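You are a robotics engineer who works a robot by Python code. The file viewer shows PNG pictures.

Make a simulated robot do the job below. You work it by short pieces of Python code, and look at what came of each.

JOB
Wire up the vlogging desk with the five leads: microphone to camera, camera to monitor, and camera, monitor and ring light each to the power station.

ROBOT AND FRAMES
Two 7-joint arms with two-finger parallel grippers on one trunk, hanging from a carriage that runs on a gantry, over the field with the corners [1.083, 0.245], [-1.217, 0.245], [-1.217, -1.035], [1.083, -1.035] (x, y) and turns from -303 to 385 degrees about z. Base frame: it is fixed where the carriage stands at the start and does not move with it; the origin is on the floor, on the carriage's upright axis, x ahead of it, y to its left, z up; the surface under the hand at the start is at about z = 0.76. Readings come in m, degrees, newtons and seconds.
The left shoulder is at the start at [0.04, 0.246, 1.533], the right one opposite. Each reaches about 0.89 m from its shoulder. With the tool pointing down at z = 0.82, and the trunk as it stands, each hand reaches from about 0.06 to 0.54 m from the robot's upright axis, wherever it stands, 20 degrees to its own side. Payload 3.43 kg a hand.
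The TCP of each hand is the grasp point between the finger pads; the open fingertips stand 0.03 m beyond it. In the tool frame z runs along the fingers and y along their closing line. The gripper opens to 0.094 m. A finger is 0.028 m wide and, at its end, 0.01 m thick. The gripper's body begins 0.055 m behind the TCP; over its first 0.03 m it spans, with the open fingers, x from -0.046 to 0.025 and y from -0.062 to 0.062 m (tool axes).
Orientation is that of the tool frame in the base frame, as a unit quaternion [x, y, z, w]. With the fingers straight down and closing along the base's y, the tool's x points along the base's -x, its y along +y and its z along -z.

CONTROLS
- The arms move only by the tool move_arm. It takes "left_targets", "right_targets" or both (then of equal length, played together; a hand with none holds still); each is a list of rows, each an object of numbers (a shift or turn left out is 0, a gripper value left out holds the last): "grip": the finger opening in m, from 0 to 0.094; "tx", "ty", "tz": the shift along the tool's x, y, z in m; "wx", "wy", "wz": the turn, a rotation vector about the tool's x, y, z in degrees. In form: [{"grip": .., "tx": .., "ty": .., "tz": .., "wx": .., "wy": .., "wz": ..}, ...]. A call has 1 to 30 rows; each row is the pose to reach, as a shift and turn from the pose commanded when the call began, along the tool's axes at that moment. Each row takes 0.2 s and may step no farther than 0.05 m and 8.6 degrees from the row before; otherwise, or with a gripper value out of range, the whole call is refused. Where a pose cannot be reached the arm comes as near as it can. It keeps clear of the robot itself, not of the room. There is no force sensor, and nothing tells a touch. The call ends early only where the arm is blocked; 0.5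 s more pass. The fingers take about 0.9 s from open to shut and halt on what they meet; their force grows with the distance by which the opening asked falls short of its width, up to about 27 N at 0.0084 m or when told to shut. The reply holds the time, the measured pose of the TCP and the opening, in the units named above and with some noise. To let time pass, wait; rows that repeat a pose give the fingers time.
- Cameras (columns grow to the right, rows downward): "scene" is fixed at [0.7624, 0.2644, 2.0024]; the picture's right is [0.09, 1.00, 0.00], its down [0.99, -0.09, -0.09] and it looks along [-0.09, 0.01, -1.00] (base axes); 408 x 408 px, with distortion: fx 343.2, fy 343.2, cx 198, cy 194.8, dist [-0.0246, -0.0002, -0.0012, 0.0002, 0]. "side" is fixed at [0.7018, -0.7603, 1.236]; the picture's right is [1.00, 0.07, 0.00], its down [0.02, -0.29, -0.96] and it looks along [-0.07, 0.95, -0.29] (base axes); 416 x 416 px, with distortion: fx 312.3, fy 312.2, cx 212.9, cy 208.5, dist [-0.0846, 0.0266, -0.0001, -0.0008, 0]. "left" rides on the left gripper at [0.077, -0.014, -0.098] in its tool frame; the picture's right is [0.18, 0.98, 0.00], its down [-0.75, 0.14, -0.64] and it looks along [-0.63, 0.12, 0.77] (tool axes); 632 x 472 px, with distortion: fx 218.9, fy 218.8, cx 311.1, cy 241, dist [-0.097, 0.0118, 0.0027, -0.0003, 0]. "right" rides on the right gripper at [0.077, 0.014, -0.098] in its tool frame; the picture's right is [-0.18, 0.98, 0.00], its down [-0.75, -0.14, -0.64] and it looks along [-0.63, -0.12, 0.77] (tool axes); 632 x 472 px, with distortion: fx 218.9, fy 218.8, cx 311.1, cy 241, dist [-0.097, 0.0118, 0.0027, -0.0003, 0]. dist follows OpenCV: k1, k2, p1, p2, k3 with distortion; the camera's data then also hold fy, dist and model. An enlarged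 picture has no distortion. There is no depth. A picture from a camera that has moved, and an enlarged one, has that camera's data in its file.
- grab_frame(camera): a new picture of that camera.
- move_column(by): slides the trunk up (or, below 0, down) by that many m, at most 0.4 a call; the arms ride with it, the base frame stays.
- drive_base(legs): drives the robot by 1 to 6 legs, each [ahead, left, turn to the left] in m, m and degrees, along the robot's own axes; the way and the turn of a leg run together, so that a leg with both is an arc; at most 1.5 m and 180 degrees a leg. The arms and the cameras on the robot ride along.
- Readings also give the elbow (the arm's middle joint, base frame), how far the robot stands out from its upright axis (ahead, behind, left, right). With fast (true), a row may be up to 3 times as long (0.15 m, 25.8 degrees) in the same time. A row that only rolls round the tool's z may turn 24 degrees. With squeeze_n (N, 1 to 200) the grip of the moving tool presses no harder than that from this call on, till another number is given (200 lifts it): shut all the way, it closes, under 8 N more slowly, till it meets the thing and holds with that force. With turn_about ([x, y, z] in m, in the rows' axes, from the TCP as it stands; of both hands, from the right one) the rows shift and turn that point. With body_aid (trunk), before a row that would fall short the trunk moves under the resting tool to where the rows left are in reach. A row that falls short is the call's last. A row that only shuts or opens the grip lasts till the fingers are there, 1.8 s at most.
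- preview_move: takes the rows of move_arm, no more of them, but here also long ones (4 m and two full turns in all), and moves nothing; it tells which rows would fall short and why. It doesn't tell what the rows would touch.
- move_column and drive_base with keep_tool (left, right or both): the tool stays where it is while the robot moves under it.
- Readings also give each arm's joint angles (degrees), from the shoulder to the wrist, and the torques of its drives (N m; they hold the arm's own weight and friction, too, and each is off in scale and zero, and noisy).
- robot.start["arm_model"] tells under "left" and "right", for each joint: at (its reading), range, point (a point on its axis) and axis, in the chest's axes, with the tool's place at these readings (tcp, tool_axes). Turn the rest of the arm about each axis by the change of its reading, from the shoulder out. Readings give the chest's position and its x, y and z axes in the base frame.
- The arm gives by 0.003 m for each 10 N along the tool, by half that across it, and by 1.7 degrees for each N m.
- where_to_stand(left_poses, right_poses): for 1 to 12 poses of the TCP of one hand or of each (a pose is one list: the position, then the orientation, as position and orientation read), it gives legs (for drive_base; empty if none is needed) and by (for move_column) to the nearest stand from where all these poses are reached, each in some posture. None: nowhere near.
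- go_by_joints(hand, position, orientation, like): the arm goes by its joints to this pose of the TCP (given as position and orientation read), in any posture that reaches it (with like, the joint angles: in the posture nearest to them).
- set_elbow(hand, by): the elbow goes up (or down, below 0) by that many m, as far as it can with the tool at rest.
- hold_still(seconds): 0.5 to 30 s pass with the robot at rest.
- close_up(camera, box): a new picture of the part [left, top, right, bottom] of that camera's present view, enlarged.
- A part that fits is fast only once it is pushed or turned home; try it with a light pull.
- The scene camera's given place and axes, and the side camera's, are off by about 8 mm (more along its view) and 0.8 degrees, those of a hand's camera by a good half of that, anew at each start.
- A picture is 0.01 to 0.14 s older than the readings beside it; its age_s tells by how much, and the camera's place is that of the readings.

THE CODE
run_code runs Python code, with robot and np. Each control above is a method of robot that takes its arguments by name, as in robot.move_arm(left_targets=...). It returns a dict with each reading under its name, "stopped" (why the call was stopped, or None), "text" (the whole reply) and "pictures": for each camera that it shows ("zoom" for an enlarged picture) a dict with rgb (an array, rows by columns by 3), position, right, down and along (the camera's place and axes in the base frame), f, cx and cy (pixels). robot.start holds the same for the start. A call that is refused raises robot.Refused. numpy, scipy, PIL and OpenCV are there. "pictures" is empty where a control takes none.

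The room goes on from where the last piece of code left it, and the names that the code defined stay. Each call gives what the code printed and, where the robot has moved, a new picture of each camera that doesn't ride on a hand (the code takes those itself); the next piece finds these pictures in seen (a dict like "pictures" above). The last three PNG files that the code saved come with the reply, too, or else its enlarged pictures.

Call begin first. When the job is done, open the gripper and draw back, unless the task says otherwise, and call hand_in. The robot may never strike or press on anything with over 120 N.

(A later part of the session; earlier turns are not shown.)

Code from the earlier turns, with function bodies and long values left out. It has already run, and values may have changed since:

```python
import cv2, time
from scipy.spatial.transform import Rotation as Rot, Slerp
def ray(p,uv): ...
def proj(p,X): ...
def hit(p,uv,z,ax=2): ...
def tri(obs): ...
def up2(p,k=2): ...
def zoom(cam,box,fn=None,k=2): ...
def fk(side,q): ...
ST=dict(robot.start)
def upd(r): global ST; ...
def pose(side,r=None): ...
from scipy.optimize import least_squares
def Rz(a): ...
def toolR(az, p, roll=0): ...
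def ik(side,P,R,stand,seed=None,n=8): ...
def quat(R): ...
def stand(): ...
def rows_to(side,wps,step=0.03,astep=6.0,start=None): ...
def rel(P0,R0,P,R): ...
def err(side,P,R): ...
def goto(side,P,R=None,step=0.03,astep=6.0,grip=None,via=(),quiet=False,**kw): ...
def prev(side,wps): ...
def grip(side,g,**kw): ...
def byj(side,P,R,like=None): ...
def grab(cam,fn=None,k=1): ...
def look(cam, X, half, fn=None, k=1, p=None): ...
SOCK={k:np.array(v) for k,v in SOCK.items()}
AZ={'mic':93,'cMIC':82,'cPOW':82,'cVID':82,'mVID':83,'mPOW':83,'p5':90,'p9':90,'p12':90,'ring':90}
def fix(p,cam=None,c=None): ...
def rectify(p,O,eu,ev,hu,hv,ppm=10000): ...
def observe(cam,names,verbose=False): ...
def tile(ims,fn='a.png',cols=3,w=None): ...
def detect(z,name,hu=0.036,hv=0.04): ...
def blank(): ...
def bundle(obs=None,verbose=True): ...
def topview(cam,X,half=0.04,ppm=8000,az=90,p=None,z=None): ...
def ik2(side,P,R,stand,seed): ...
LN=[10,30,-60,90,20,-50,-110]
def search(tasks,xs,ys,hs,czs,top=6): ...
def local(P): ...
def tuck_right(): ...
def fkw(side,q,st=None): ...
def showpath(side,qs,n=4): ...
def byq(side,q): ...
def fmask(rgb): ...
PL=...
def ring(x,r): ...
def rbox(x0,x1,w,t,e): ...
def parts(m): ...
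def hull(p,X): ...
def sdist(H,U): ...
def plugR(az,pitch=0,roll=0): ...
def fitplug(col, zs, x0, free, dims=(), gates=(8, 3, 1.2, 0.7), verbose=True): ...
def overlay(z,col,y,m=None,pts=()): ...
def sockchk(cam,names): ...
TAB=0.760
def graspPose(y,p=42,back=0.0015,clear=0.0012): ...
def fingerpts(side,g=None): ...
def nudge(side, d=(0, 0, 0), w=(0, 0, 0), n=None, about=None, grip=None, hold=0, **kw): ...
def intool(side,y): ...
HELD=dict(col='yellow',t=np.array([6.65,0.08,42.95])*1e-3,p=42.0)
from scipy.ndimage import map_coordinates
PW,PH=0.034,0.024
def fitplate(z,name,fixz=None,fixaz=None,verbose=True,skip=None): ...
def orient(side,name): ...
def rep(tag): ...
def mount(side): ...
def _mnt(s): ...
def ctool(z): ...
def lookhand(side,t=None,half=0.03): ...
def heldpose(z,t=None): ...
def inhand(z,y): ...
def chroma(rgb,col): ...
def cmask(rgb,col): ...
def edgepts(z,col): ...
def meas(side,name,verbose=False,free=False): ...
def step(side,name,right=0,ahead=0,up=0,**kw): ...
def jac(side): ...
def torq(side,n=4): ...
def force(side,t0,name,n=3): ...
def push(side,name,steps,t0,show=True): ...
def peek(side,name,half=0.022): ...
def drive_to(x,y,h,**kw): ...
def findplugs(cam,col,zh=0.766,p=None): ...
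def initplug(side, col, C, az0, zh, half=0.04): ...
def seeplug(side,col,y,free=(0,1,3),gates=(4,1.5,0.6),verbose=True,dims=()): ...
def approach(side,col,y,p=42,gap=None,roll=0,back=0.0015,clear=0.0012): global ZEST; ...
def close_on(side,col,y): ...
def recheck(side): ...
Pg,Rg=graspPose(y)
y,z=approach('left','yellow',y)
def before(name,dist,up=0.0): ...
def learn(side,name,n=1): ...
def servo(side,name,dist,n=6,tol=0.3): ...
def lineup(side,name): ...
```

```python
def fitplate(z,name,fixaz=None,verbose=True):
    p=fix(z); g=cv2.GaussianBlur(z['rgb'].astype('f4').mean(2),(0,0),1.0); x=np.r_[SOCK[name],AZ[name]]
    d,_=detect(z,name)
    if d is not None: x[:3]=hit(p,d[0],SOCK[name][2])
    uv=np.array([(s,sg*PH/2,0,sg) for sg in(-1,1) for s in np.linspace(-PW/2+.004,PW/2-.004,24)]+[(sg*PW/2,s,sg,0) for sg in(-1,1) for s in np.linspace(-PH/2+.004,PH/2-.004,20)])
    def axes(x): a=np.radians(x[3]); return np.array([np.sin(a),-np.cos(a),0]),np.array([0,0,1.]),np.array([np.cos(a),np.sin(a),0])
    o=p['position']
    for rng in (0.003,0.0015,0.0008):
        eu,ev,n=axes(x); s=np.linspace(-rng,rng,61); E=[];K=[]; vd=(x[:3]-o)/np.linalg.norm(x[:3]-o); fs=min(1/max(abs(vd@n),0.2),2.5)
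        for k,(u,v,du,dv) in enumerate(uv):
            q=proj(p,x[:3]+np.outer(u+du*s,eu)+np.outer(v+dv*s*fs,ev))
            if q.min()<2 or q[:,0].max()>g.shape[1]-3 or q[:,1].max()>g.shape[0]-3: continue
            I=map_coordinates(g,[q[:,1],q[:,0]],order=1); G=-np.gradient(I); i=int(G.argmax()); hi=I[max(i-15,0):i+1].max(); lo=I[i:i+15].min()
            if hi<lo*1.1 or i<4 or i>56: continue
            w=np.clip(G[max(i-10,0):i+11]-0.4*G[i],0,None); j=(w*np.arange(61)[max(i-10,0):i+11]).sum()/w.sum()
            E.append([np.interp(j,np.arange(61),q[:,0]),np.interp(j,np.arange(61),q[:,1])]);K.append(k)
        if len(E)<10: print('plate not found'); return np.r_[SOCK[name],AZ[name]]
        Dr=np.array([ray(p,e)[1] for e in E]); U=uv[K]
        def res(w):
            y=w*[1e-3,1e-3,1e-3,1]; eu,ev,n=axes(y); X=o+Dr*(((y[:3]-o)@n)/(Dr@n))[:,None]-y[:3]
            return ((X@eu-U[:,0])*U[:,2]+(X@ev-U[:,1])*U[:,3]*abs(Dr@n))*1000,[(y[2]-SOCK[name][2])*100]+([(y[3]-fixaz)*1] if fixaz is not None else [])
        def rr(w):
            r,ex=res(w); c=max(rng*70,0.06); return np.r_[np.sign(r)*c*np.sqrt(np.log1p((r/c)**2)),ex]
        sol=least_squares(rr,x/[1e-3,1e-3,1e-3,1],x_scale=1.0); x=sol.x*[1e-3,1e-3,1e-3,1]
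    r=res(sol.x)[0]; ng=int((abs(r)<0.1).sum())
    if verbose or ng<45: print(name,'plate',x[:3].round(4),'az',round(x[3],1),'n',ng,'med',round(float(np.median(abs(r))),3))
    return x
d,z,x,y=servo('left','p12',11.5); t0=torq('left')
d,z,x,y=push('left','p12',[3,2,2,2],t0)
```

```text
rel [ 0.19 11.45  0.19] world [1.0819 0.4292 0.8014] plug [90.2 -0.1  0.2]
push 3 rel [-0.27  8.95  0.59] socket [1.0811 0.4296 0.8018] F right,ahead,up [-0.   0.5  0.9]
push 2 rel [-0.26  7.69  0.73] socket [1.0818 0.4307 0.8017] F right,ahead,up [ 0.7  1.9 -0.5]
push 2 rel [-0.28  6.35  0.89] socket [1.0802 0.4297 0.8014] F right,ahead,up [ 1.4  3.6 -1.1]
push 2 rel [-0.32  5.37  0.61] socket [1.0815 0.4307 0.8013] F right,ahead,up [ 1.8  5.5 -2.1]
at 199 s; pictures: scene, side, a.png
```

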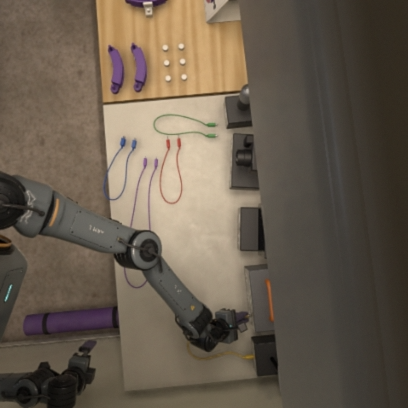

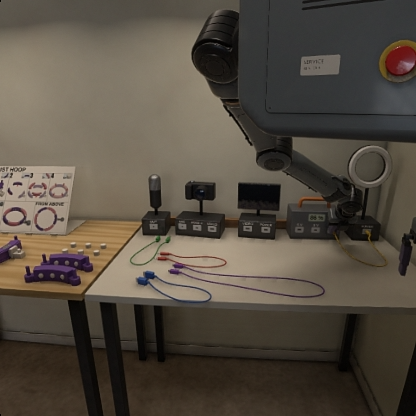

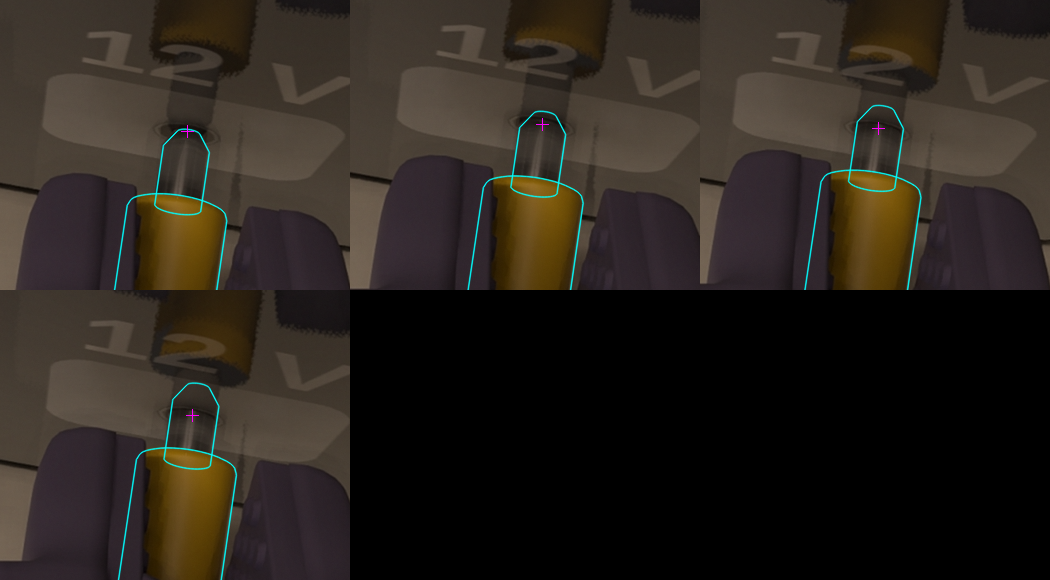

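```python
def press(side,name,steps,t0,fmax=20):
    ims=[]
    for s in steps:
        step(side,name,0,s,0,n=max(1,int(abs(s)/1.5))); F=force(side,t0,name,2); d,im,y=peek(side,name); print(s,'F',F,'rel',d,y[3:].round(1)); ims.append(im)
        if F[1]>fmax: break
    tile(ims[-3:])
press('left','p12',[3,3,2,2],t0)
```

```text
3 F [ 1.5  8.6 -3.3] rel [-0.   4.2  0.4] [90.2 -0.3  0.3]
3 F [ 1.6  7.6 -0.4] rel [-0.2  1.4  0.5] [90.3 -0.6  0.4]
2 F [ 1.5  8.  -0.9] rel [-1.2 -0.7  0.6] [90.2 -0.5  0.3]
2 F [ 4.  12.9 -5.5] rel [-1.  -0.   1.8] [90.3 -0.7  0.4]
at 206 s; pictures: scene, side, a.png
```

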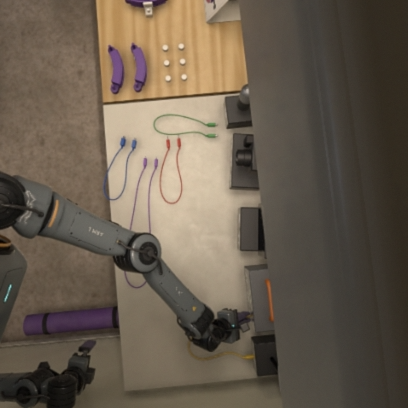

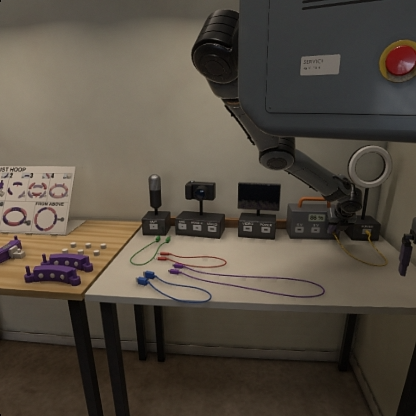

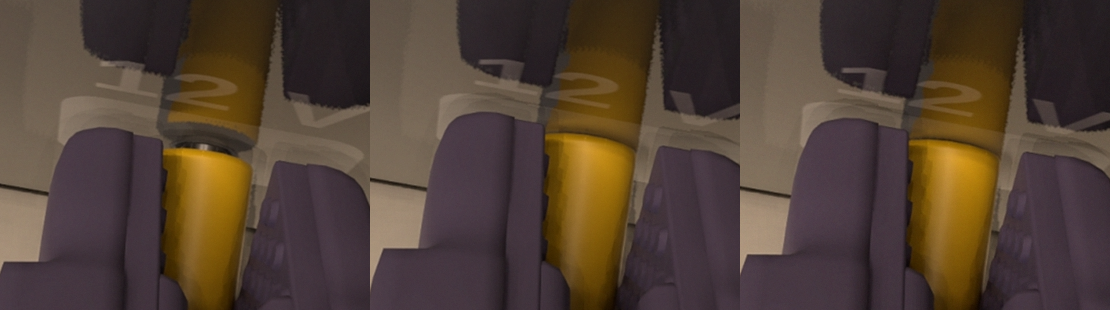

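```python
def release(side,name,back,t0,gap=None):
    ims=[]
    step(side,name,0,-back,0,n=3); F=force(side,t0,name,2); print('eased',F)
    step(side,name,0,-2.5,0,n=2); F=force(side,t0,name,2); d,im,y=peek(side,name); print('pull',F,d); ims.append(im)
    step(side,name,0,2.5,0,n=2)
    print('gap',grip(side,gap or PL[HELD['col']]['w']+0.014))
    step(side,name,0,-12,14); d,im,y=peek(side,name); ims.append(im)
    step(side,name,0,-20,45); d,im,y=peek(side,name,0.05); ims.append(im); tile(ims)
release('left','p12',6.5,t0)
goto('left',(0.95,0.24,0.94),toolR(110,30),quiet=True)
drive_to(0.62,-0.22,80)
```

```text
eased [-0.4 -0.3  3.7]
pull [-1.4 -3.1  3. ] [ 0.2  1.1 -0.8]
gap 0.0255
base [0.6213, -0.2178, 79.6] L [0.5771, 0.2652, 0.9427] [0.3233, 0.0032, 1.057] R [0.8439, -0.0187, 0.9194] [0.9042, -0.374, 1.0612]
at 218 s; pictures: scene, side, a.png
```

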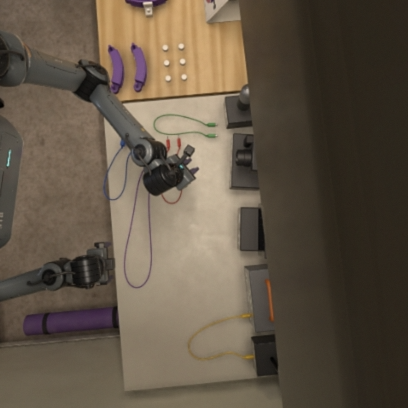

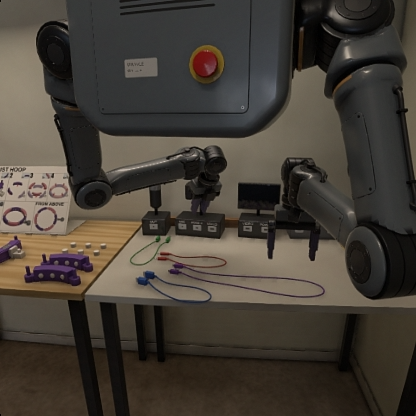

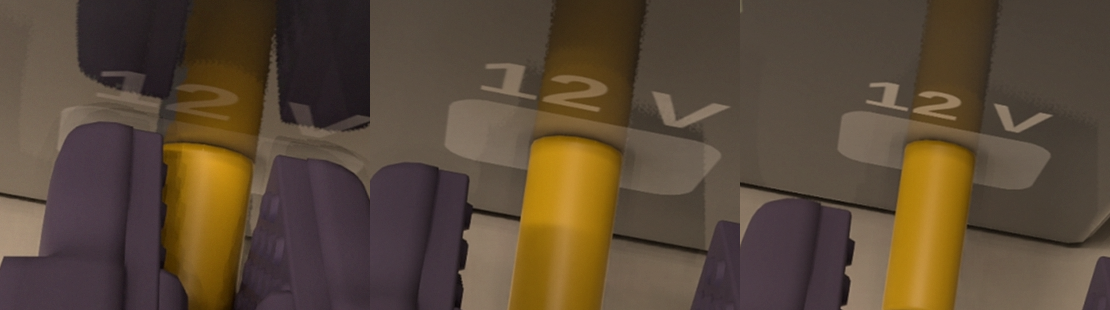

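```python
goto('left',(0.52,0.30,0.86),toolR(150,42),grip=0.07)
g1=look('left',(0.443,0.36,0.769),0.035); g1b=look('left',(0.403,0.36,0.769),0.035)
goto('left',(0.44,0.27,0.86),toolR(100,42))
g2=look('left',(0.443,0.36,0.769),0.035)
goto('left',(0.47,0.33,0.87),toolR(190,20),astep=7)
g3=look('left',(0.443,0.36,0.769),0.035)
yg=initplug('left','green',(0.443,0.355),90,0.769,0.025); yg[5]=90; print(yg)
PL['green']['e']=0.0012
yg,m=fitplug('green',[g1,g2,g3],yg,[0,1,2,3],dims=('L','w','t'),gates=(8,4,2,1))
for g in (g1,g2,g3): fitplug('green',[g],np.r_[yg[:2],0.769,yg[3:]],[0,1,3],dims=('L','w','t'),gates=(3,1,0.5))
tile([overlay(g,'green',yg,m) for g in (g1,g2,g3)],cols=2)
```

```text
left at [0.5204, 0.3002, 0.8597] err mm [ 0.4  0.2 -0.3] deg [-0.   0.1 -0.3] gap 0.0695 q [28.9, 19.5, -59.8, 80.8, -9.0, -103.0, -52.9]
left at [0.4397, 0.2698, 0.8596] err mm [-0.3 -0.2 -0.4] deg [ 0.2 -0.5  0.1] gap 0.0695 q [52.7, 51.7, -106.6, 107.8, -4.3, -68.0, -60.1]
left at [0.47, 0.3291, 0.8698] err mm [ 0.  -0.9 -0.2] deg [-0.3  0.3 -0.1] gap 0.0695 q [21.2, 7.1, -14.5, 74.7, -21.6, -105.6, -38.2]
[ 0.4383  0.3742  0.769  84.6855  0.     90.    ]
green fit [0.4387 0.3764 0.7652] [84.6  0.  90. ] {'L': np.float64(27.7), 'w': np.float64(16.41), 't': np.float64(10.73)} rms 0.161 [264, 244, 242]
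green fit [0.4402 0.3747 0.769 ] [84.6  0.  90. ] {'L': np.float64(27.15), 'w': np.float64(16.85), 't': np.float64(10.2)} rms 0.058 [260]
green fit [0.4387 0.3752 0.769 ] [84.6  0.  90. ] {'L': np.float64(28.05), 'w': np.float64(14.4), 't': np.float64(10.68)} rms 0.068 [241]
green fit [0.4385 0.3749 0.769 ] [84.6  0.  90. ] {'L': np.float64(26.96), 'w': np.float64(16.99), 't': np.float64(10.63)} rms 0.089 [240]
at 225 s; pictures: scene, side, a.png
```

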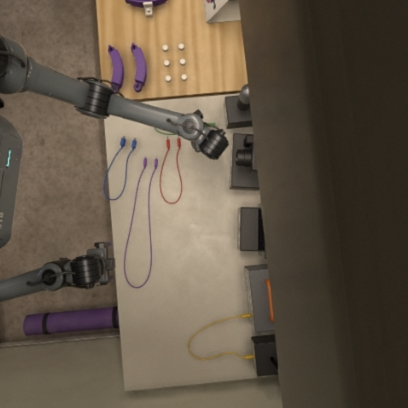

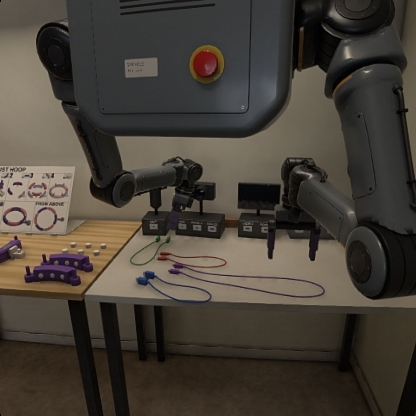

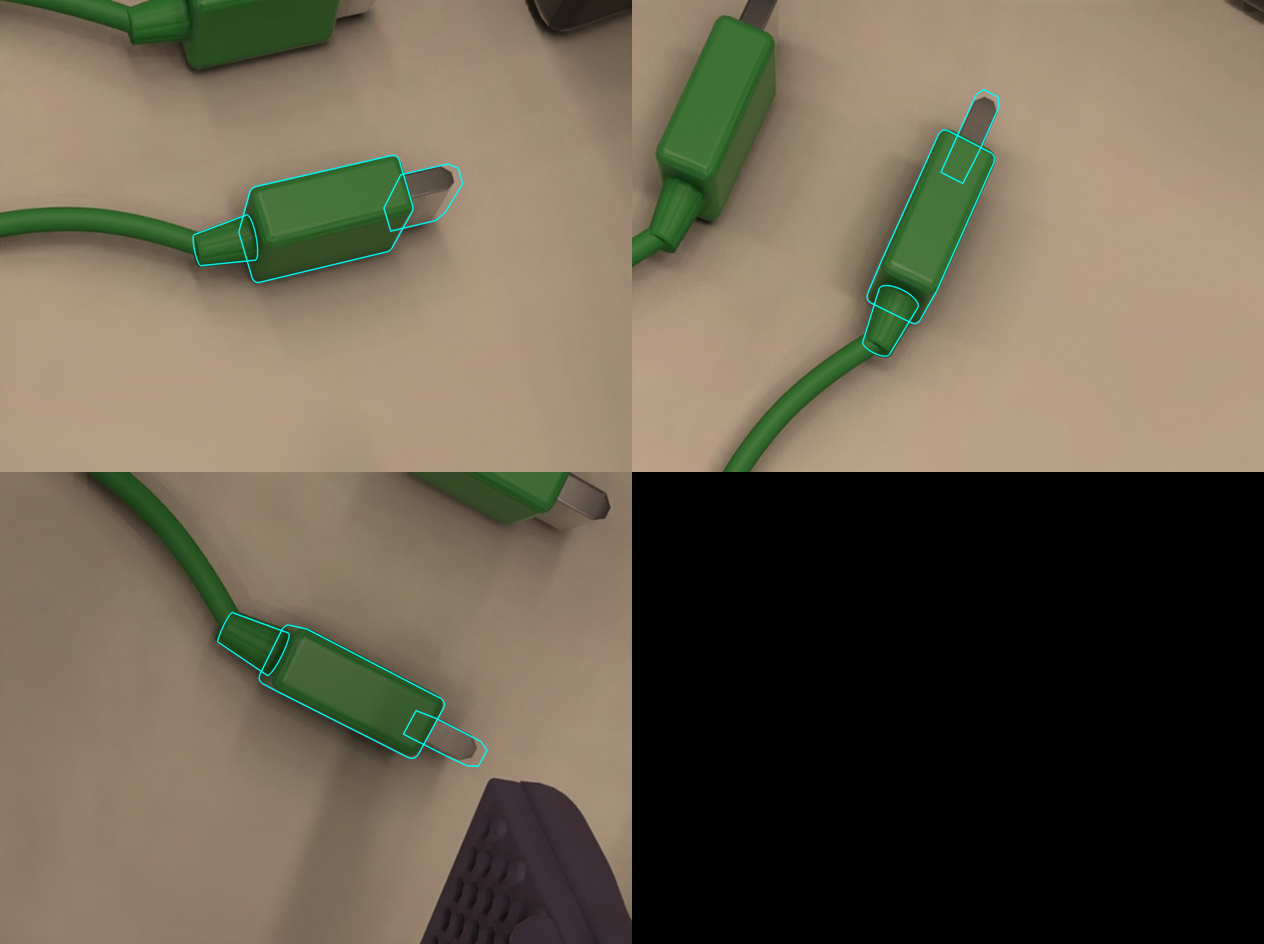

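```python
PL['green'].update(w=0.017,t=0.0107,L=0.0278,e=0.0014,Lt=0.0095)
def tip_prepare(side,col,y,sgn,azt,gap=0.045,dh=0.0045):
    # sgn=+1 tips the plug to its own left, -1 to its own right
    m=PL[col]; A=Rz(y[3]); u=A[:,1]*sgn; R=toolR(azt,0)
    def target(y): P=y[:3]-A[:,0]*m['L']*0.52+u*(gap/2-m['t']/2-0.002); P[2]=TAB+m['w']-dh+0.03; return P
    goto(side,target(y)+[0,0,0.035],R,grip=gap,astep=8,quiet=True); print(err(side,target(y)+[0,0,0.035],R),ST[side+'_joint angles'])
    y,z=seeplug(side,col,y); zs=[]; zc=0
    for h in (0.012,0.0):
        P,_=ctool(z); zs+=[P[2]-zc,pose(side)[0][2]-zc]; T=target(y)+[0,0,h]; d=T-P; d[2]=T[2]-(np.mean(zs)+zc)
        nudge(side,d); zc+=d[2]; y,z=seeplug(side,col,y,gates=(3,1.2,0.5),verbose=False)
    lat=(target(y)-ctool(z)[0])@u+0.002; print('finger to plug mm',round(lat*1000,2),'tcp z',ctool(z)[0][2].round(4),pose(side)[0][2])
    return y,z,u,lat
def tip_push(side,col,u,lat,dh=0.0045,th=60):
    m=PL[col]; t,h=m['t'],m['w']-dh; P0,R0=pose(side); rows=[rel(P0,R0,P0+u*(lat-0.0003),R0)]*2
    for a in np.radians(np.arange(5,th+1,5)):
        dx=t*(1-np.cos(a))+h*np.sin(a); dz=1.1*(t*np.sin(a)-h*(1-np.cos(a)))
        rows.append(rel(P0,R0,P0+u*(lat-0.0003+dx)+[0,0,dz],R0))
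    upd(robot.move_arm(**{side+'_targets':rows}))
yg[2]=0.7685; yg[:2]=[0.439,0.375]
y,z,u,lat=tip_prepare('left','green',yg,-1,yg[3]+180)
i1=overlay(z,'green',y)
tip_push('left','green',u,lat)
i2=look('left',y[:3]-Rz(y[3])[:,0]*0.011,0.035)['rgb']
nudge('left',(0,0,0.03))
i3=look('left',y[:3]-Rz(y[3])[:,0]*0.011,0.045)['rgb']
tile([i1,i2,i3],w=420)
```

```text
(array([-0.8185,  1.2209, -0.3   ]), array([-0.2543, -0.2313,  0.3082])) [18.7, 0.4, 1.6, 72.1, 8.2, -91.0, -4.6]
green fit [0.4393 0.3756 0.7685] [84.5  0.  90. ] {} rms 0.11 [329]
finger to plug mm 1.43 tcp z 0.8031 0.8025
at 233 s; pictures: scene, side, a.png
```

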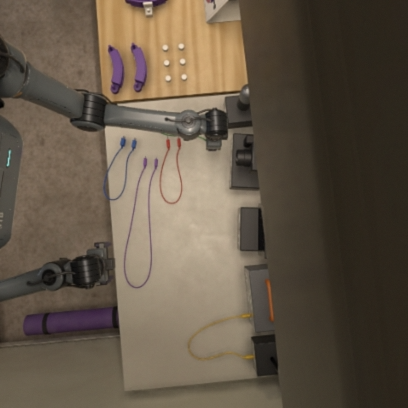

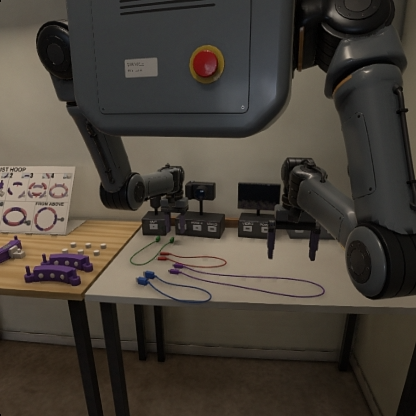

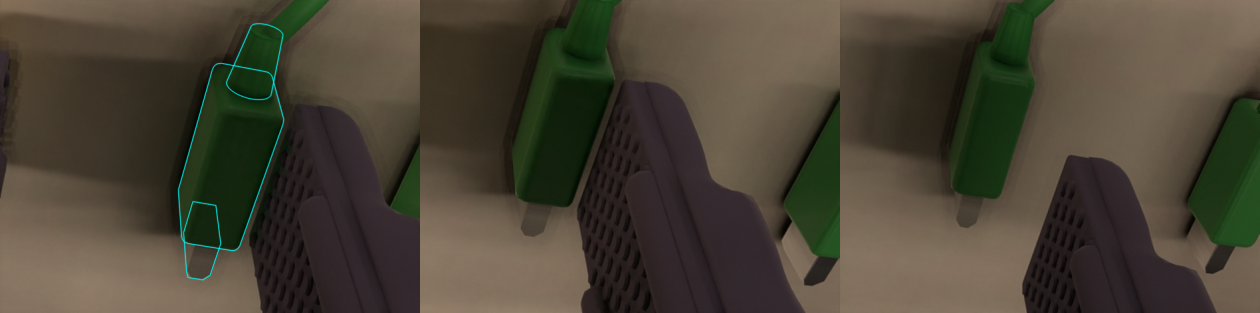

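```python
def pinch_top(side,col,y,azt,dh=0.006):
    m=PL[col]; R=toolR(azt,0); gap=m['t']+0.014
    def target(y): P=y[:3]-Rz(y[3])[:,0]*m['L']*0.5; P[2]=TAB+m['w']-dh+0.03; return P
    goto(side,target(y)+[0,0,0.035],R,grip=gap+0.02,astep=8,quiet=True); print(err(side,target(y)+[0,0,0.035],R),ST[side+'_joint angles'])
    y,z=seeplug(side,col,y); zs=[]; zc=0; off=180 if np.cos(np.radians(azt-y[3]))<0 else 0
    for h in (0.014,0.004,0.0):
        P,Rc=ctool(z); zs+=[P[2]-zc,pose(side)[0][2]-zc]; T=target(y)+[0,0,h]; d=T-P; d[2]=T[2]-(np.mean(zs)+zc)
        w=np.degrees(Rot.from_matrix(toolR(y[3]+off,0)@Rc.T).as_rotvec())*(h>0.01)
        nudge(side,d,w,grip=gap); zc+=d[2]; y,z=seeplug(side,col,y,gates=(3,1.2,0.5),verbose=False)
    print('off target mm',((target(y)-ctool(z)[0])*1000).round(1)); i1=overlay(z,col,y)
    print('gap',grip(side,0.0)); HELD.update(col=col,p=0,off=off,zt=0.03+m['w']/2-dh)
    return y,i1
y=initplug('left','green',(0.455,0.36),85,0.7685,0.025); y[5]=90; print(y)
y,z=seeplug('left','green',y)
y,i1=pinch_top('left','green',y,y[3]+180)
nudge('left',(0,-0.01,0.06))
tile([i1,grab('left')['rgb']])
```

```text
[ 0.455   0.3711  0.7685 84.5597  0.     90.    ]
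green fit [0.4553 0.3716 0.7685] [84.5  0.  90. ] {} rms 0.104 [328]
(array([ 1.0759,  1.792 , -0.6   ]), array([-0.3314, -0.1464,  0.1986])) [18.5, 0.3, 1.1, 72.2, 8.3, -91.1, -4.4]
green fit [0.4563 0.3721 0.7685] [84.5  0.  90. ] {} rms 0.112 [329]
off target mm [-0.3 -0.7 -0.4]
gap 0.0097
at 239 s; pictures: scene, side, a.png
```

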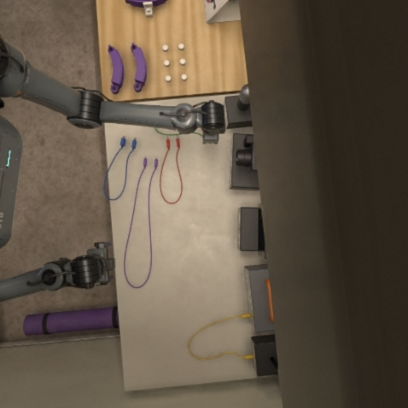

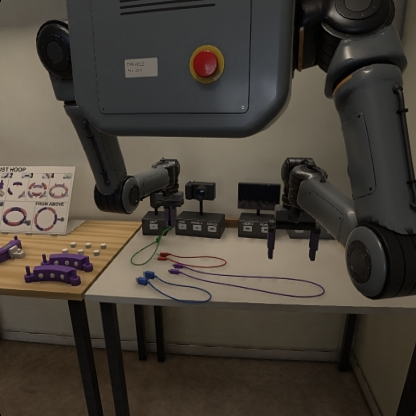

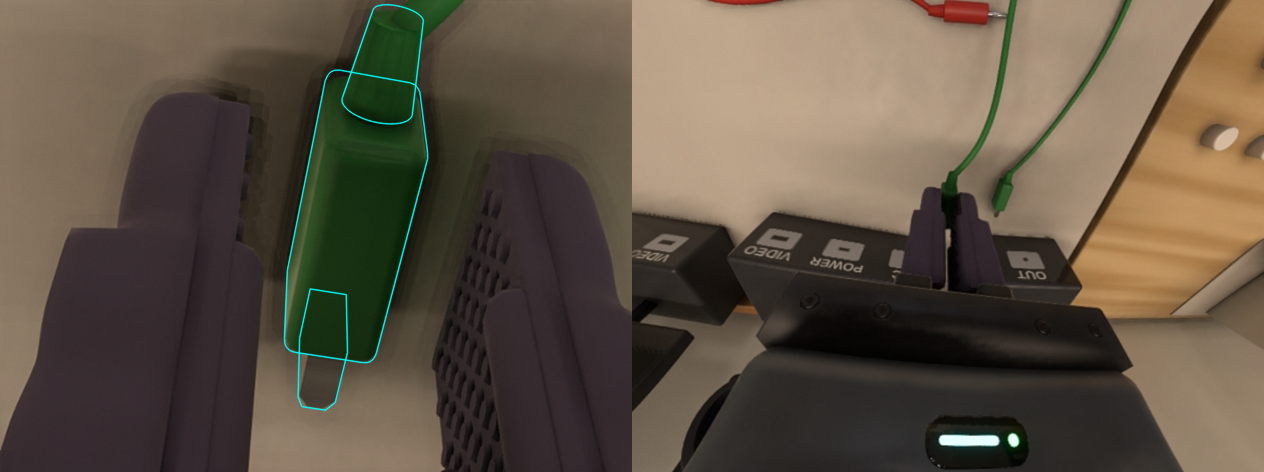

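```python
R=toolR(268,0)
goto('left',(0.46,0.335,0.97),R,step=0.02,quiet=True)
goto('left',(0.60,0.335,0.96),R,step=0.02)
zoom('scene',[130,100,250,220],'a.png',1)
```

```text
left at [0.6011, 0.3341, 0.9579] err mm [ 1.1 -0.9 -2.1] deg [ 0.2 -0.   0.1] gap 0.0097 q [22.9, -10.9, -1.8, 83.5, -29.5, -109.3, 42.5]
at 244 s; pictures: scene, side, a.png
```

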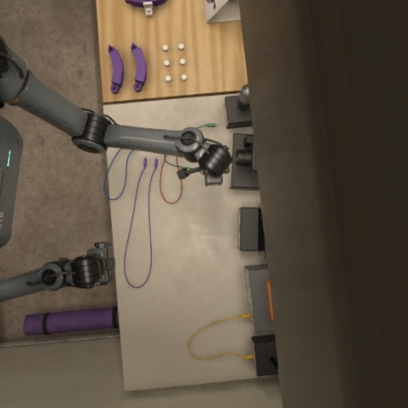

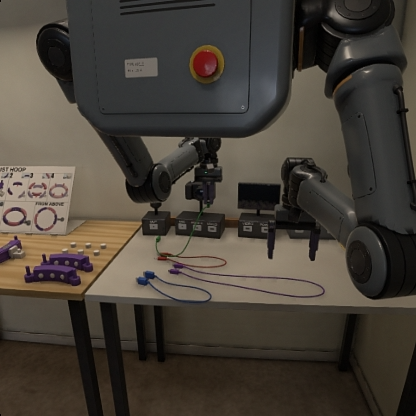

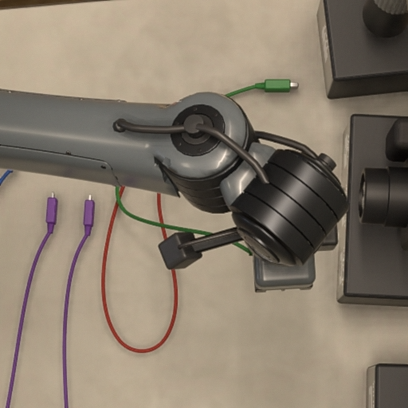

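```python
zoom('side',[135,205,215,285],'a.png',2)
```

```text
at 244 s; pictures: a.png
```

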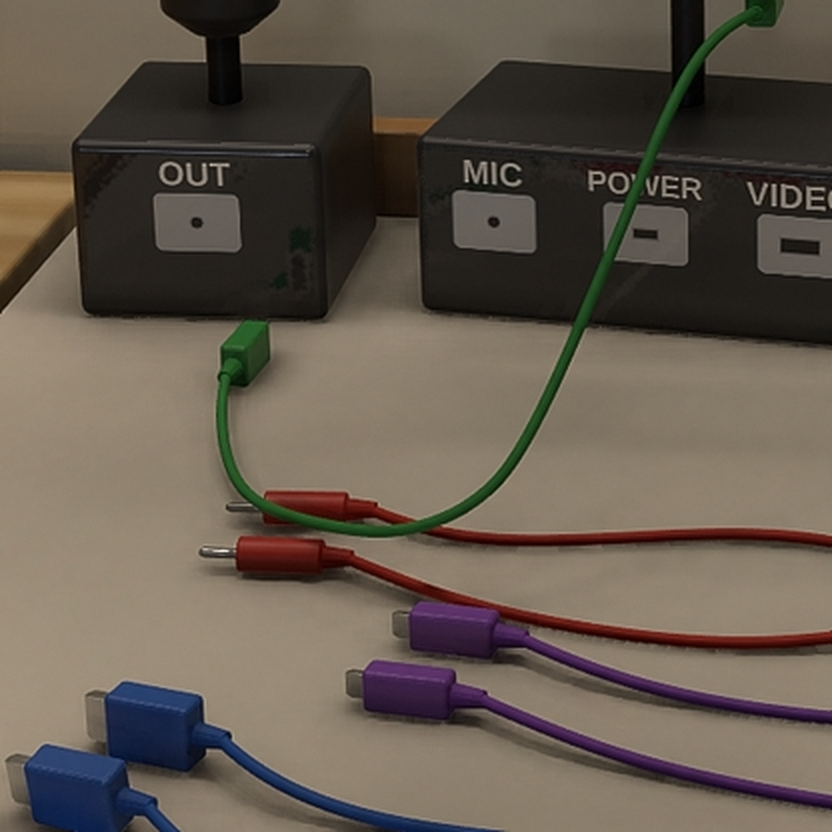

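```python
goto('left',(0.69,0.335,0.96),R,step=0.015,quiet=True)
zoom('side',[135,195,235,295],'a.png',1)
drive_to(0.84,-0.22,79.6)
goto('left',(0.96,0.30,0.88),R,step=0.015)
zoom('side',[170,170,340,340],'b.png',1)
```

```text
base [0.8418, -0.2192, 79.7] L [0.9107, 0.3315, 0.9618] [0.7269, 0.0332, 1.0922] R [1.0663, -0.0219, 0.9206] [1.1251, -0.3799, 1.0603]
left at [0.956, 0.3022, 0.8805] err mm [-4.   2.2  0.5] deg [0.1 0.1 0.2] gap 0.0097 q [28.8, -13.3, -22.0, 60.1, -20.3, -91.7, 54.3]
at 249 s; pictures: scene, side, a.png, b.png
```

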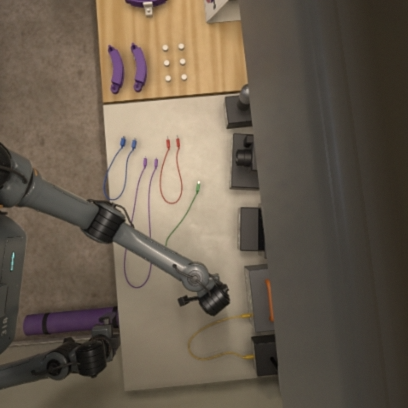

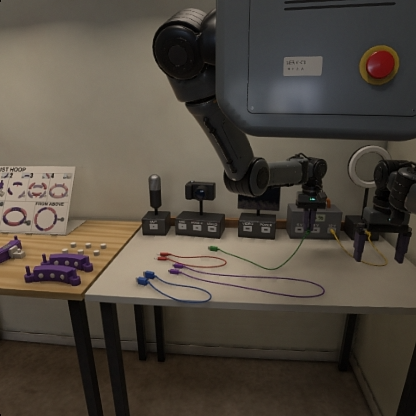

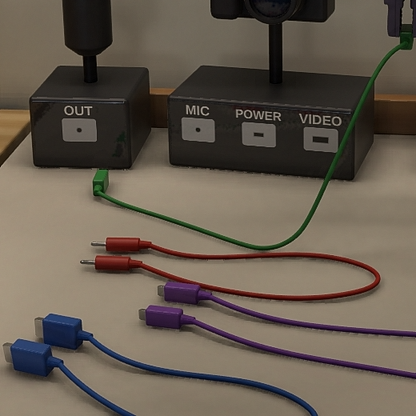

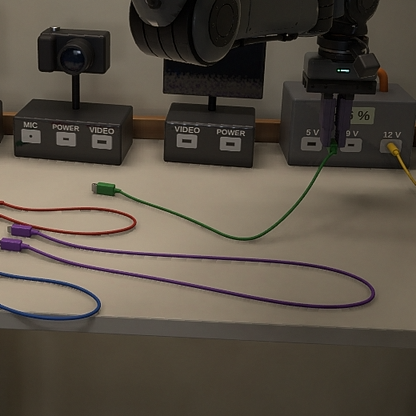

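```python
def rolled(C,az,roll):
    R=Rot.from_rotvec(Rz(az)[:,0]*roll,degrees=True).as_matrix()@toolR(az+HELD['off'],0); return np.array(C,float)-R[:,2]*HELD['zt'],R
def layheight(col,roll,dh=0.006,gap=None):
    m=PL[col]; a=np.radians(abs(roll)); return TAB+max((m['t']/2+0.010)*np.sin(a)-(m['w']/2-dh)*np.cos(a),m['w']/2*np.cos(a)+m['t']/2*np.sin(a))
C=np.array([0.96,0.31,0.795]); wps=[rolled(C,88,r) for r in (0,-15,-30,-45,-55)]
prev('left',wps+[rolled([0.96,0.31,layheight('green',55)],88,-55)]); print(layheight('green',55))
goto('left',*wps[-1],via=wps[:-1],step=0.02,astep=5); print(ST['left_elbow'])
zoom('side',[195,170,345,320],'a.png',2); 
```

```text
preview: every row is in reach
0.7711400427889584
left at [0.9333, 0.3097, 0.8131] err mm [-0.1 -1.2 -0.5] deg [-0.3 -0.  -0.1] gap 0.0097 q [30.2, -9.7, 25.7, 32.5, -60.3, -50.3, 41.6]
[0.6808, 0.0499, 1.0869]
at 252 s; pictures: scene, side, a.png
```

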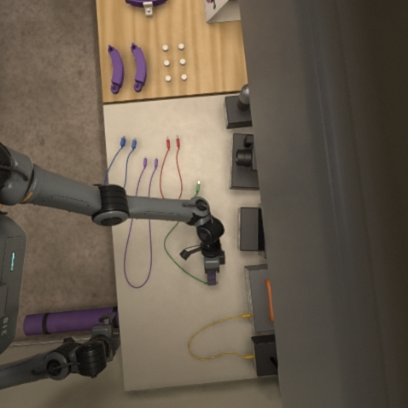

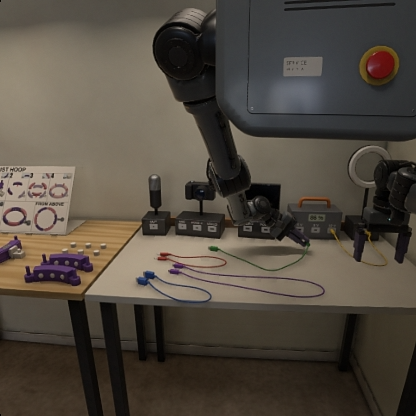

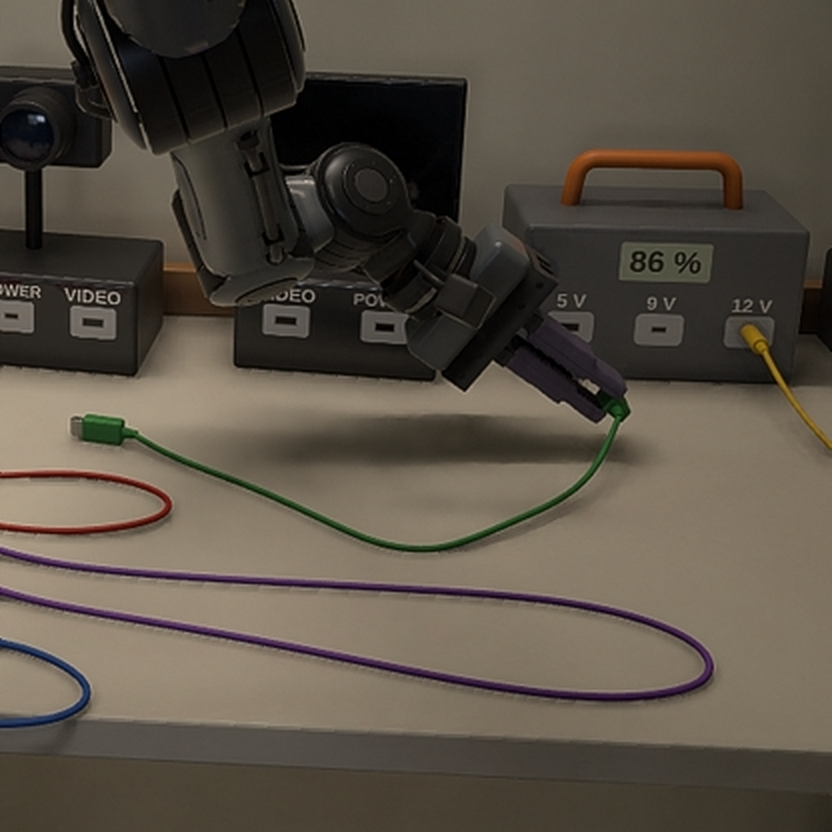

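```python
def laydown(side,C,az,roll):
    col=HELD['col']; Pt,R=rolled([C[0],C[1],layheight(col,roll)+0.0007],az,roll); zs=[]; zc=0
    for h in (0.008,0.003,0.0):
        p=grab(side); p['cam']=side; zs+=[ctool(p)[0][2]-zc,pose(side)[0][2]-zc]; dz=Pt[2]+h-(np.mean(zs)+zc); nudge(side,(0,0,dz)); zc+=dz
    Cc=np.array([C[0],C[1],0.768]); ims=[look(side,Cc,0.035)['rgb']]
    up=R[:,1]*np.sign(R[2,1]); g=ST[side+'_finger_gap']+0.007
    nudge(side,up*0.003,grip=g,n=3,hold=3); ims.append(look(side,Cc,0.035)['rgb'])
    nudge(side,-R[:,2]*0.02,n=6); nudge(side,(0,0,0.035)); ims.append(look(side,Cc,0.045)['rgb']); tile(ims,w=420)
laydown('left',C,88,-55)
```

```text
at 259 s; pictures: scene, side, a.png
```

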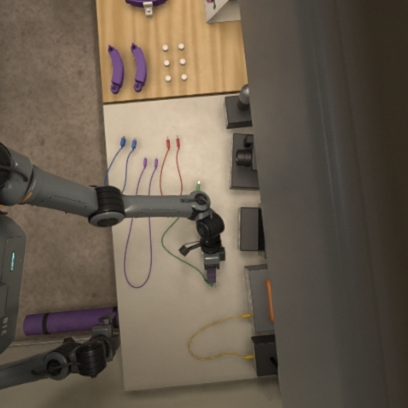

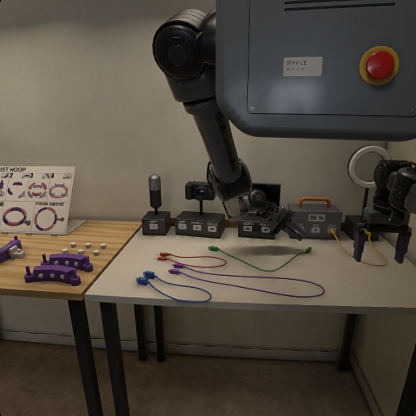

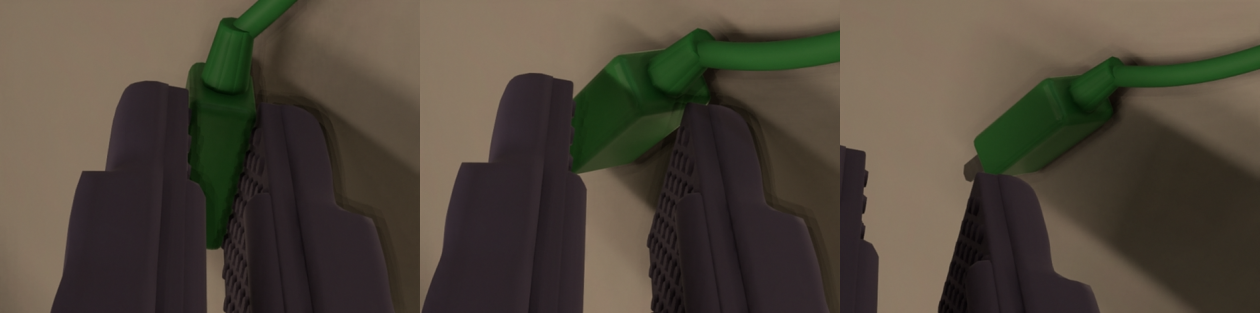

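```python
goto('left',(0.94,0.27,0.88),toolR(268,0),grip=0.06,quiet=True)
z1=look('left',(0.965,0.31,0.768),0.04); z2=look('side',(0.965,0.31,0.768),0.04)
tile([z1['rgb'],z2['rgb']]); grab('left','b.png')
```

```text
at 261 s; pictures: scene, side, a.png, b.png
```

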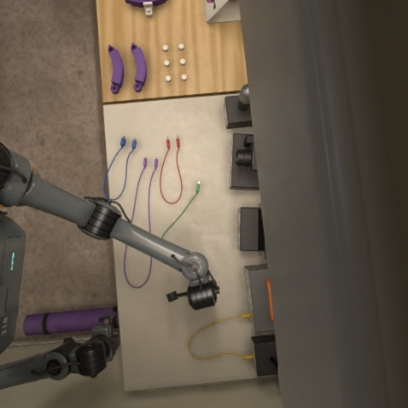

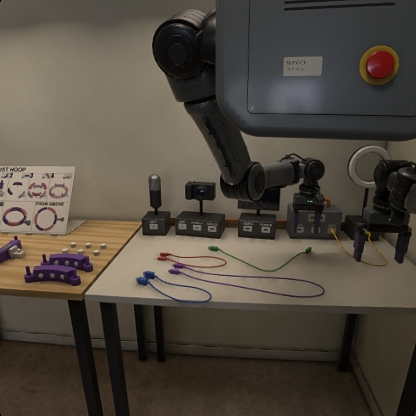

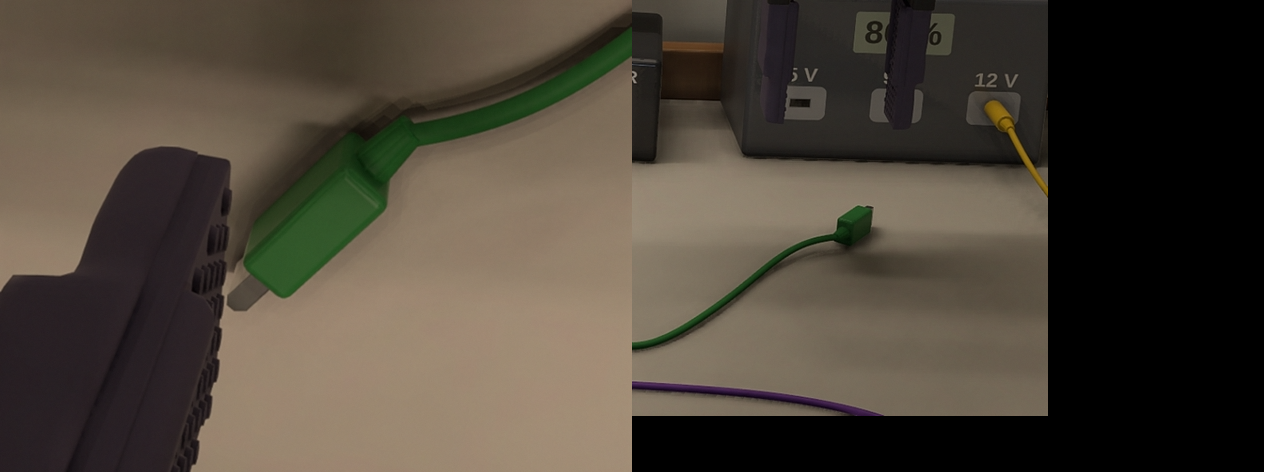

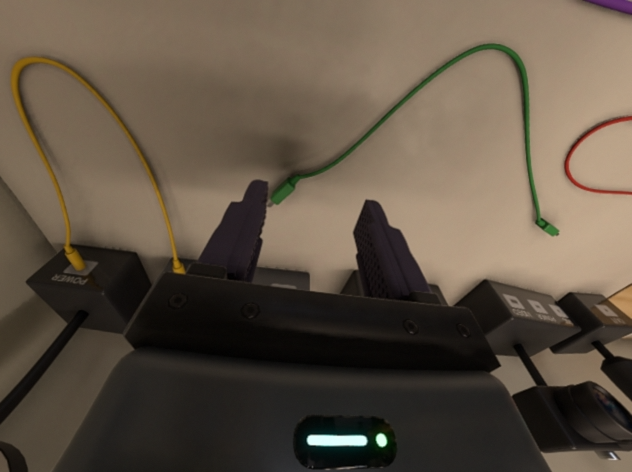

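```python
def tongueR(az,roll): return Rot.from_rotvec(Rz(az)[:,0]*roll,degrees=True).as_matrix()@toolR(az+180,0)
def tonguePose(F,az,roll,zt=0.0245,ahead=0.0152):
    R=tongueR(az,roll); return np.array(F,float)+Rz(az)[:,0]*ahead-R[:,2]*zt,R
def bodyPose(F,az,p=42,h=0.0267,back=0.032): return np.array(F,float)-Rz(az)[:,0]*back+[0,0,h],toolR(az,p)
RN0=[10,10,-20,80,0,-70,0]; RH=[20,25,-50,80,-30,-30,30]
for st in [(0.72,-0.15,80,1.364),(0.75,-0.12,70,1.364),(0.78,-0.15,90,1.364)]:
    print(st)
    print('  pick',*ik2('right',*tonguePose((0.975,0.325,0.7685),55,0),st,RN0))
    for az in (45,60,75):
        F=(0.86,0.26,0.88)
        print('  ',az,'R',*ik2('right',*tonguePose(F,az,90),st,RH),'L',*ik2('left',*bodyPose(F,az),st,LN))
    print('  ins',*ik2('left',*bodyPose(SOCK['p5'],90),st,LN))
```

```text
(0.72, -0.15, 80, 1.364)
  pick [ 19.  -0.  -7.  65. -19. -83.  51.] 0.01 [ 0.99 -0.02  1.05] 23
   45 R [ -7.  22. -19.  83. -35.  28.  93.] 0.0 [ 1.08 -0.18  1.04] 45 L [  42.   27.  -92.  108.   -8.  -57. -108.] 0.0 [0.4  0.16 1.13] 36
   60 R [  5.  22. -18.  69. -59.  31.  83.] 0.0 [ 1.1  -0.12  1.05] 25 L [ 47.  21. -99. 106.  -4. -71. -92.] 0.0 [0.43 0.18 1.14] 38
   75 R [ 25.  25. -40.  51. -68.  45.  78.] 0.01 [ 1.12 -0.02  1.09] 16 L [ 46.  14. -97. 101. -12. -83. -75.] 0.01 [0.47 0.18 1.13] 32
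  ins [ 45. -23. -85.  24.  -2. -53. -86.] 3.09 [0.68 0.11 1.15] 0
(0.75, -0.12, 70, 1.364)
  pick [ 22.  -5. -20.  61. -22. -82.  57.] 0.01 [ 1.01 -0.01  1.06] 18
   45 R [ -2.  19. -30.  81. -36.  25.  91.] 0.0 [ 1.09 -0.18  1.04] 42 L [  39.   40.  -99.  119.   17.  -62. -120.] 0.0 [0.41 0.23 1.14] 25
   60 R [ 11.  21. -37.  70. -50.  33.  89.] 0.0 [ 1.12 -0.12  1.05] 34 L [  44.   29. -112.  115.   49.  -76. -127.] 0.0 [0.47 0.24 1.13] 29
   75 R [ 29.  19. -53.  52. -62.  46.  82.] 0.01 [ 1.14 -0.03  1.09] 22 L [  48.   25. -106.  113.    0.  -91.  -72.] 0.03 [0.5  0.26 1.14] 24
  ins [ 43.   2. -85.  60.  -7. -71. -74.] 0.0 [0.63 0.21 1.12] 25
(0.78, -0.15, 90, 1.364)
  pick [ 10.  -0.  -5.  76.  -6. -86.  46.] 0.01 [ 1.02 -0.02  1.04] 23
   45 R [-16.  23. -20.  90. -20.  27.  96.] 0.0 [ 1.15 -0.17  1.05] 46 L [  42.   29.  -90.  108.  -13.  -50. -112.] 0.01 [0.4  0.1  1.13] 36
   60 R [ -7.  24. -16.  81. -44.  30.  90.] 0.01 [ 1.16 -0.12  1.05] 40 L [  45.   23.  -98.  108.   -2.  -64. -104.] 0.0 [0.43 0.12 1.13] 36
   75 R [  8.  26. -24.  68. -61.  36.  83.] 0.02 [ 1.16 -0.04  1.06] 23 L [  43.   17. -101.  104.   17.  -77. -107.] 0.01 [0.46 0.11 1.12] 38
  ins [ 43. -22. -88.  31.  -1. -53. -91.] 0.01 [0.69 0.1  1.14] 1
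at 261 s; pictures: none, as the robot has not moved
```

```python
goto('left',(0.84,0.22,0.92),toolR(180,0),astep=8,quiet=True)
goto('left',(0.76,0.20,0.93),toolR(90,40),astep=8,grip=0.032)
drive_to(0.75,-0.12,70)
goto('left',(0.70,0.24,0.95),toolR(65,42))
goto('right',(0.97,0.28,0.87),tongueR(55,0),grip=0.05)
y=initplug('right','green',(0.965,0.315),55,0.7685,0.035); y[5]=90; print(y)
y,z=seeplug('right','green',y,gates=(8,4,1.5,0.6))
tile([overlay(z,'green',y),grab('right')['rgb']])
```

```text
left at [0.9237, 0.2628, 0.8881] err mm [163.7  62.8 -41.9] deg [ -8.1 -56.5 153.9] gap 0.0327 q [26.4, -14.0, -10.1, 64.0, -73.2, -98.4, 81.8]
base [0.7519, -0.1214, 70.2] L [0.9112, 0.3404, 0.8879] [0.6707, 0.1359, 1.0849] R [1.0012, 0.0371, 0.9207] [1.0031, -0.3226, 1.0624]
STOPPED: stopped in row 8 (left hand): the arm was blocked (arm near the robot's body); the commanded pose is now the measured one
time: 268.8
left_position: [0.867, 0.3197, 0.9011]
left_orientation: [-0.245, 0.963, 0.099, -0.059]
left_finger_gap: 0.0327
left_joint angles: [15.6, -4.2, -28.5, 86.6, -36.2, -106.0, 22.0]
left_joint torques: [14.67, -6.29, 1.01, 8.45, 0.16, -0.15, 0.03]
left_elbow: [0.606, 0.0978, 1.0446]
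left hand out of reach, approached as far as the arm can: row 8 (row 8: the arm would meet the robot's body; short by 0.006 m and 5.0 degrees)
right_position: [1.0011, 0.0371, 0.9207]
right_orientation: [-0.64, 0.769, 0.006, 0.002]
right_finger_gap: 0.094
right_joint angles: [-30.4, 12.4, -17.9, 135.3, 7.1,
left at [0.867, 0.3197, 0.9011] err mm [167.   79.7 -48.9] deg [-22.1 -46.1 131.7] gap 0.0327 q [15.6, -4.2, -28.5, 86.6, -36.2, -106.0, 22.0]
right at [0.9745, 0.2683, 0.8711] err mm [  4.5 -11.7   1.1] deg [0.4 0.2 1.5] gap 0.0506 q [7.5, -1.7, -25.6, 92.1, 11.7, -99.4, 27.8]
[ 0.974   0.3136  0.7685 52.2532  0.     90.    ]
green fit [0.9746 0.3139 0.7685] [52.1  0.  90. ] {} rms 0.109 [262]
at 271 s; pictures: scene, side, a.png
```

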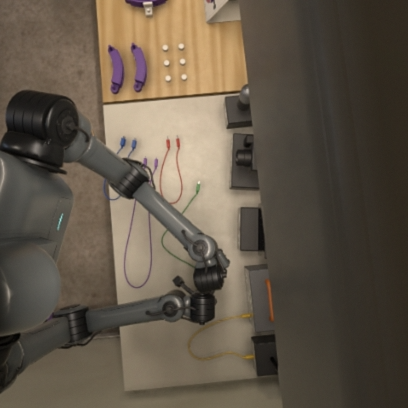

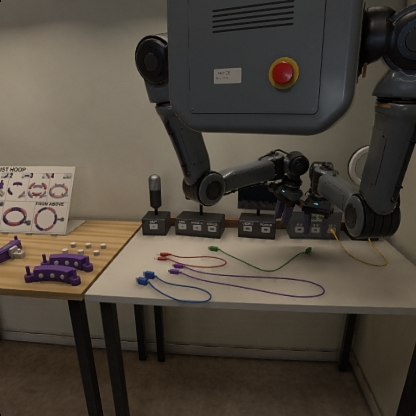

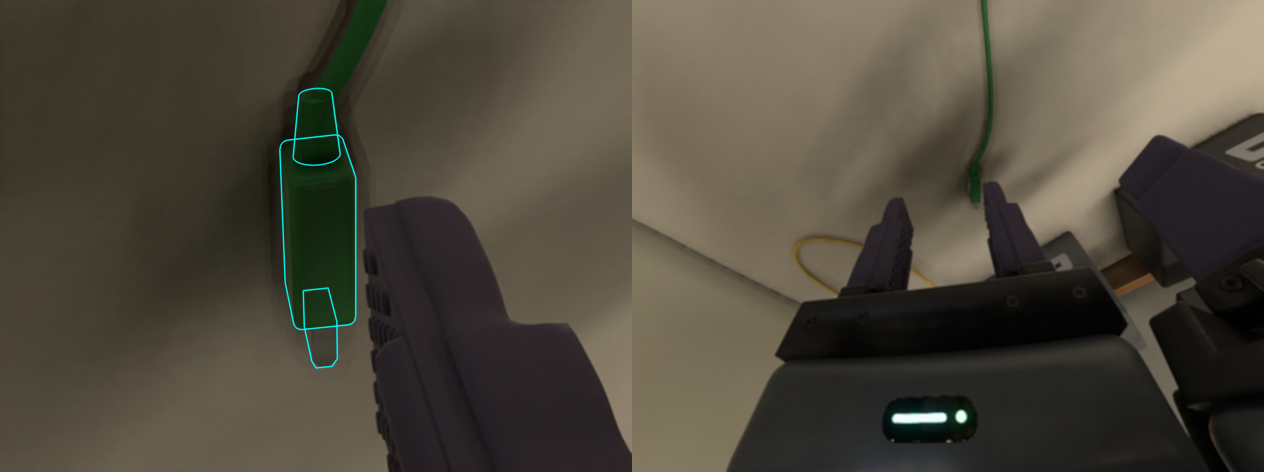

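```python
_goto=goto
def goto(side,P,R=None,tol=0.008,**kw):
    if R is None: R=pose(side)[1]
    r=_goto(side,P,R,**kw); e=err(side,np.array(P,float),R)
    if r.get('stopped') or np.linalg.norm(e[0])>tol*1000 or np.linalg.norm(e[1])>2.5:
        raise RuntimeError('fell short: %s %s %s | %s'%(e[0].round(1),e[1].round(1),ST[side+'_joint angles'],[l for l in r['text'].split('\n') if 'reach' in l or 'stopped' in l]))
    return r
goto('right',(1.03,0.17,0.90),tongueR(70,0))
qs=[[8,10,-35,90,-15,-88,-10],[10,25,-55,100,0,-70,-70]]
showpath('left',qs,2); print(ik2('left',(0.70,0.24,0.95),toolR(65,42),stand(),LN))
```

```text
right at [1.0261, 0.171, 0.9] err mm [-3.9  1.   0. ] deg [-0.3  0.1 -0.5] gap 0.0506 q [-8.0, 0.9, -12.8, 113.6, -3.3, -105.8, 16.6]
  tcp [0.84 0.32 0.86] wrist [0.86 0.29 1.04] elbow [0.56 0.09 1.04]
  tcp [0.8  0.32 0.82] wrist [0.82 0.28 1.  ] elbow [0.52 0.08 1.03]
  tcp [0.81 0.32 0.82] wrist [0.8  0.25 1.  ] elbow [0.48 0.1  1.04]
  tcp [0.81 0.3  0.83] wrist [0.78 0.22 0.99] elbow [0.44 0.11 1.05]
(array([  12.,   49.,  -86.,  134.,   69.,  -62., -165.]), 0.01, array([0.33, 0.13, 1.12]), 7)
at 273 s; pictures: scene, side
```

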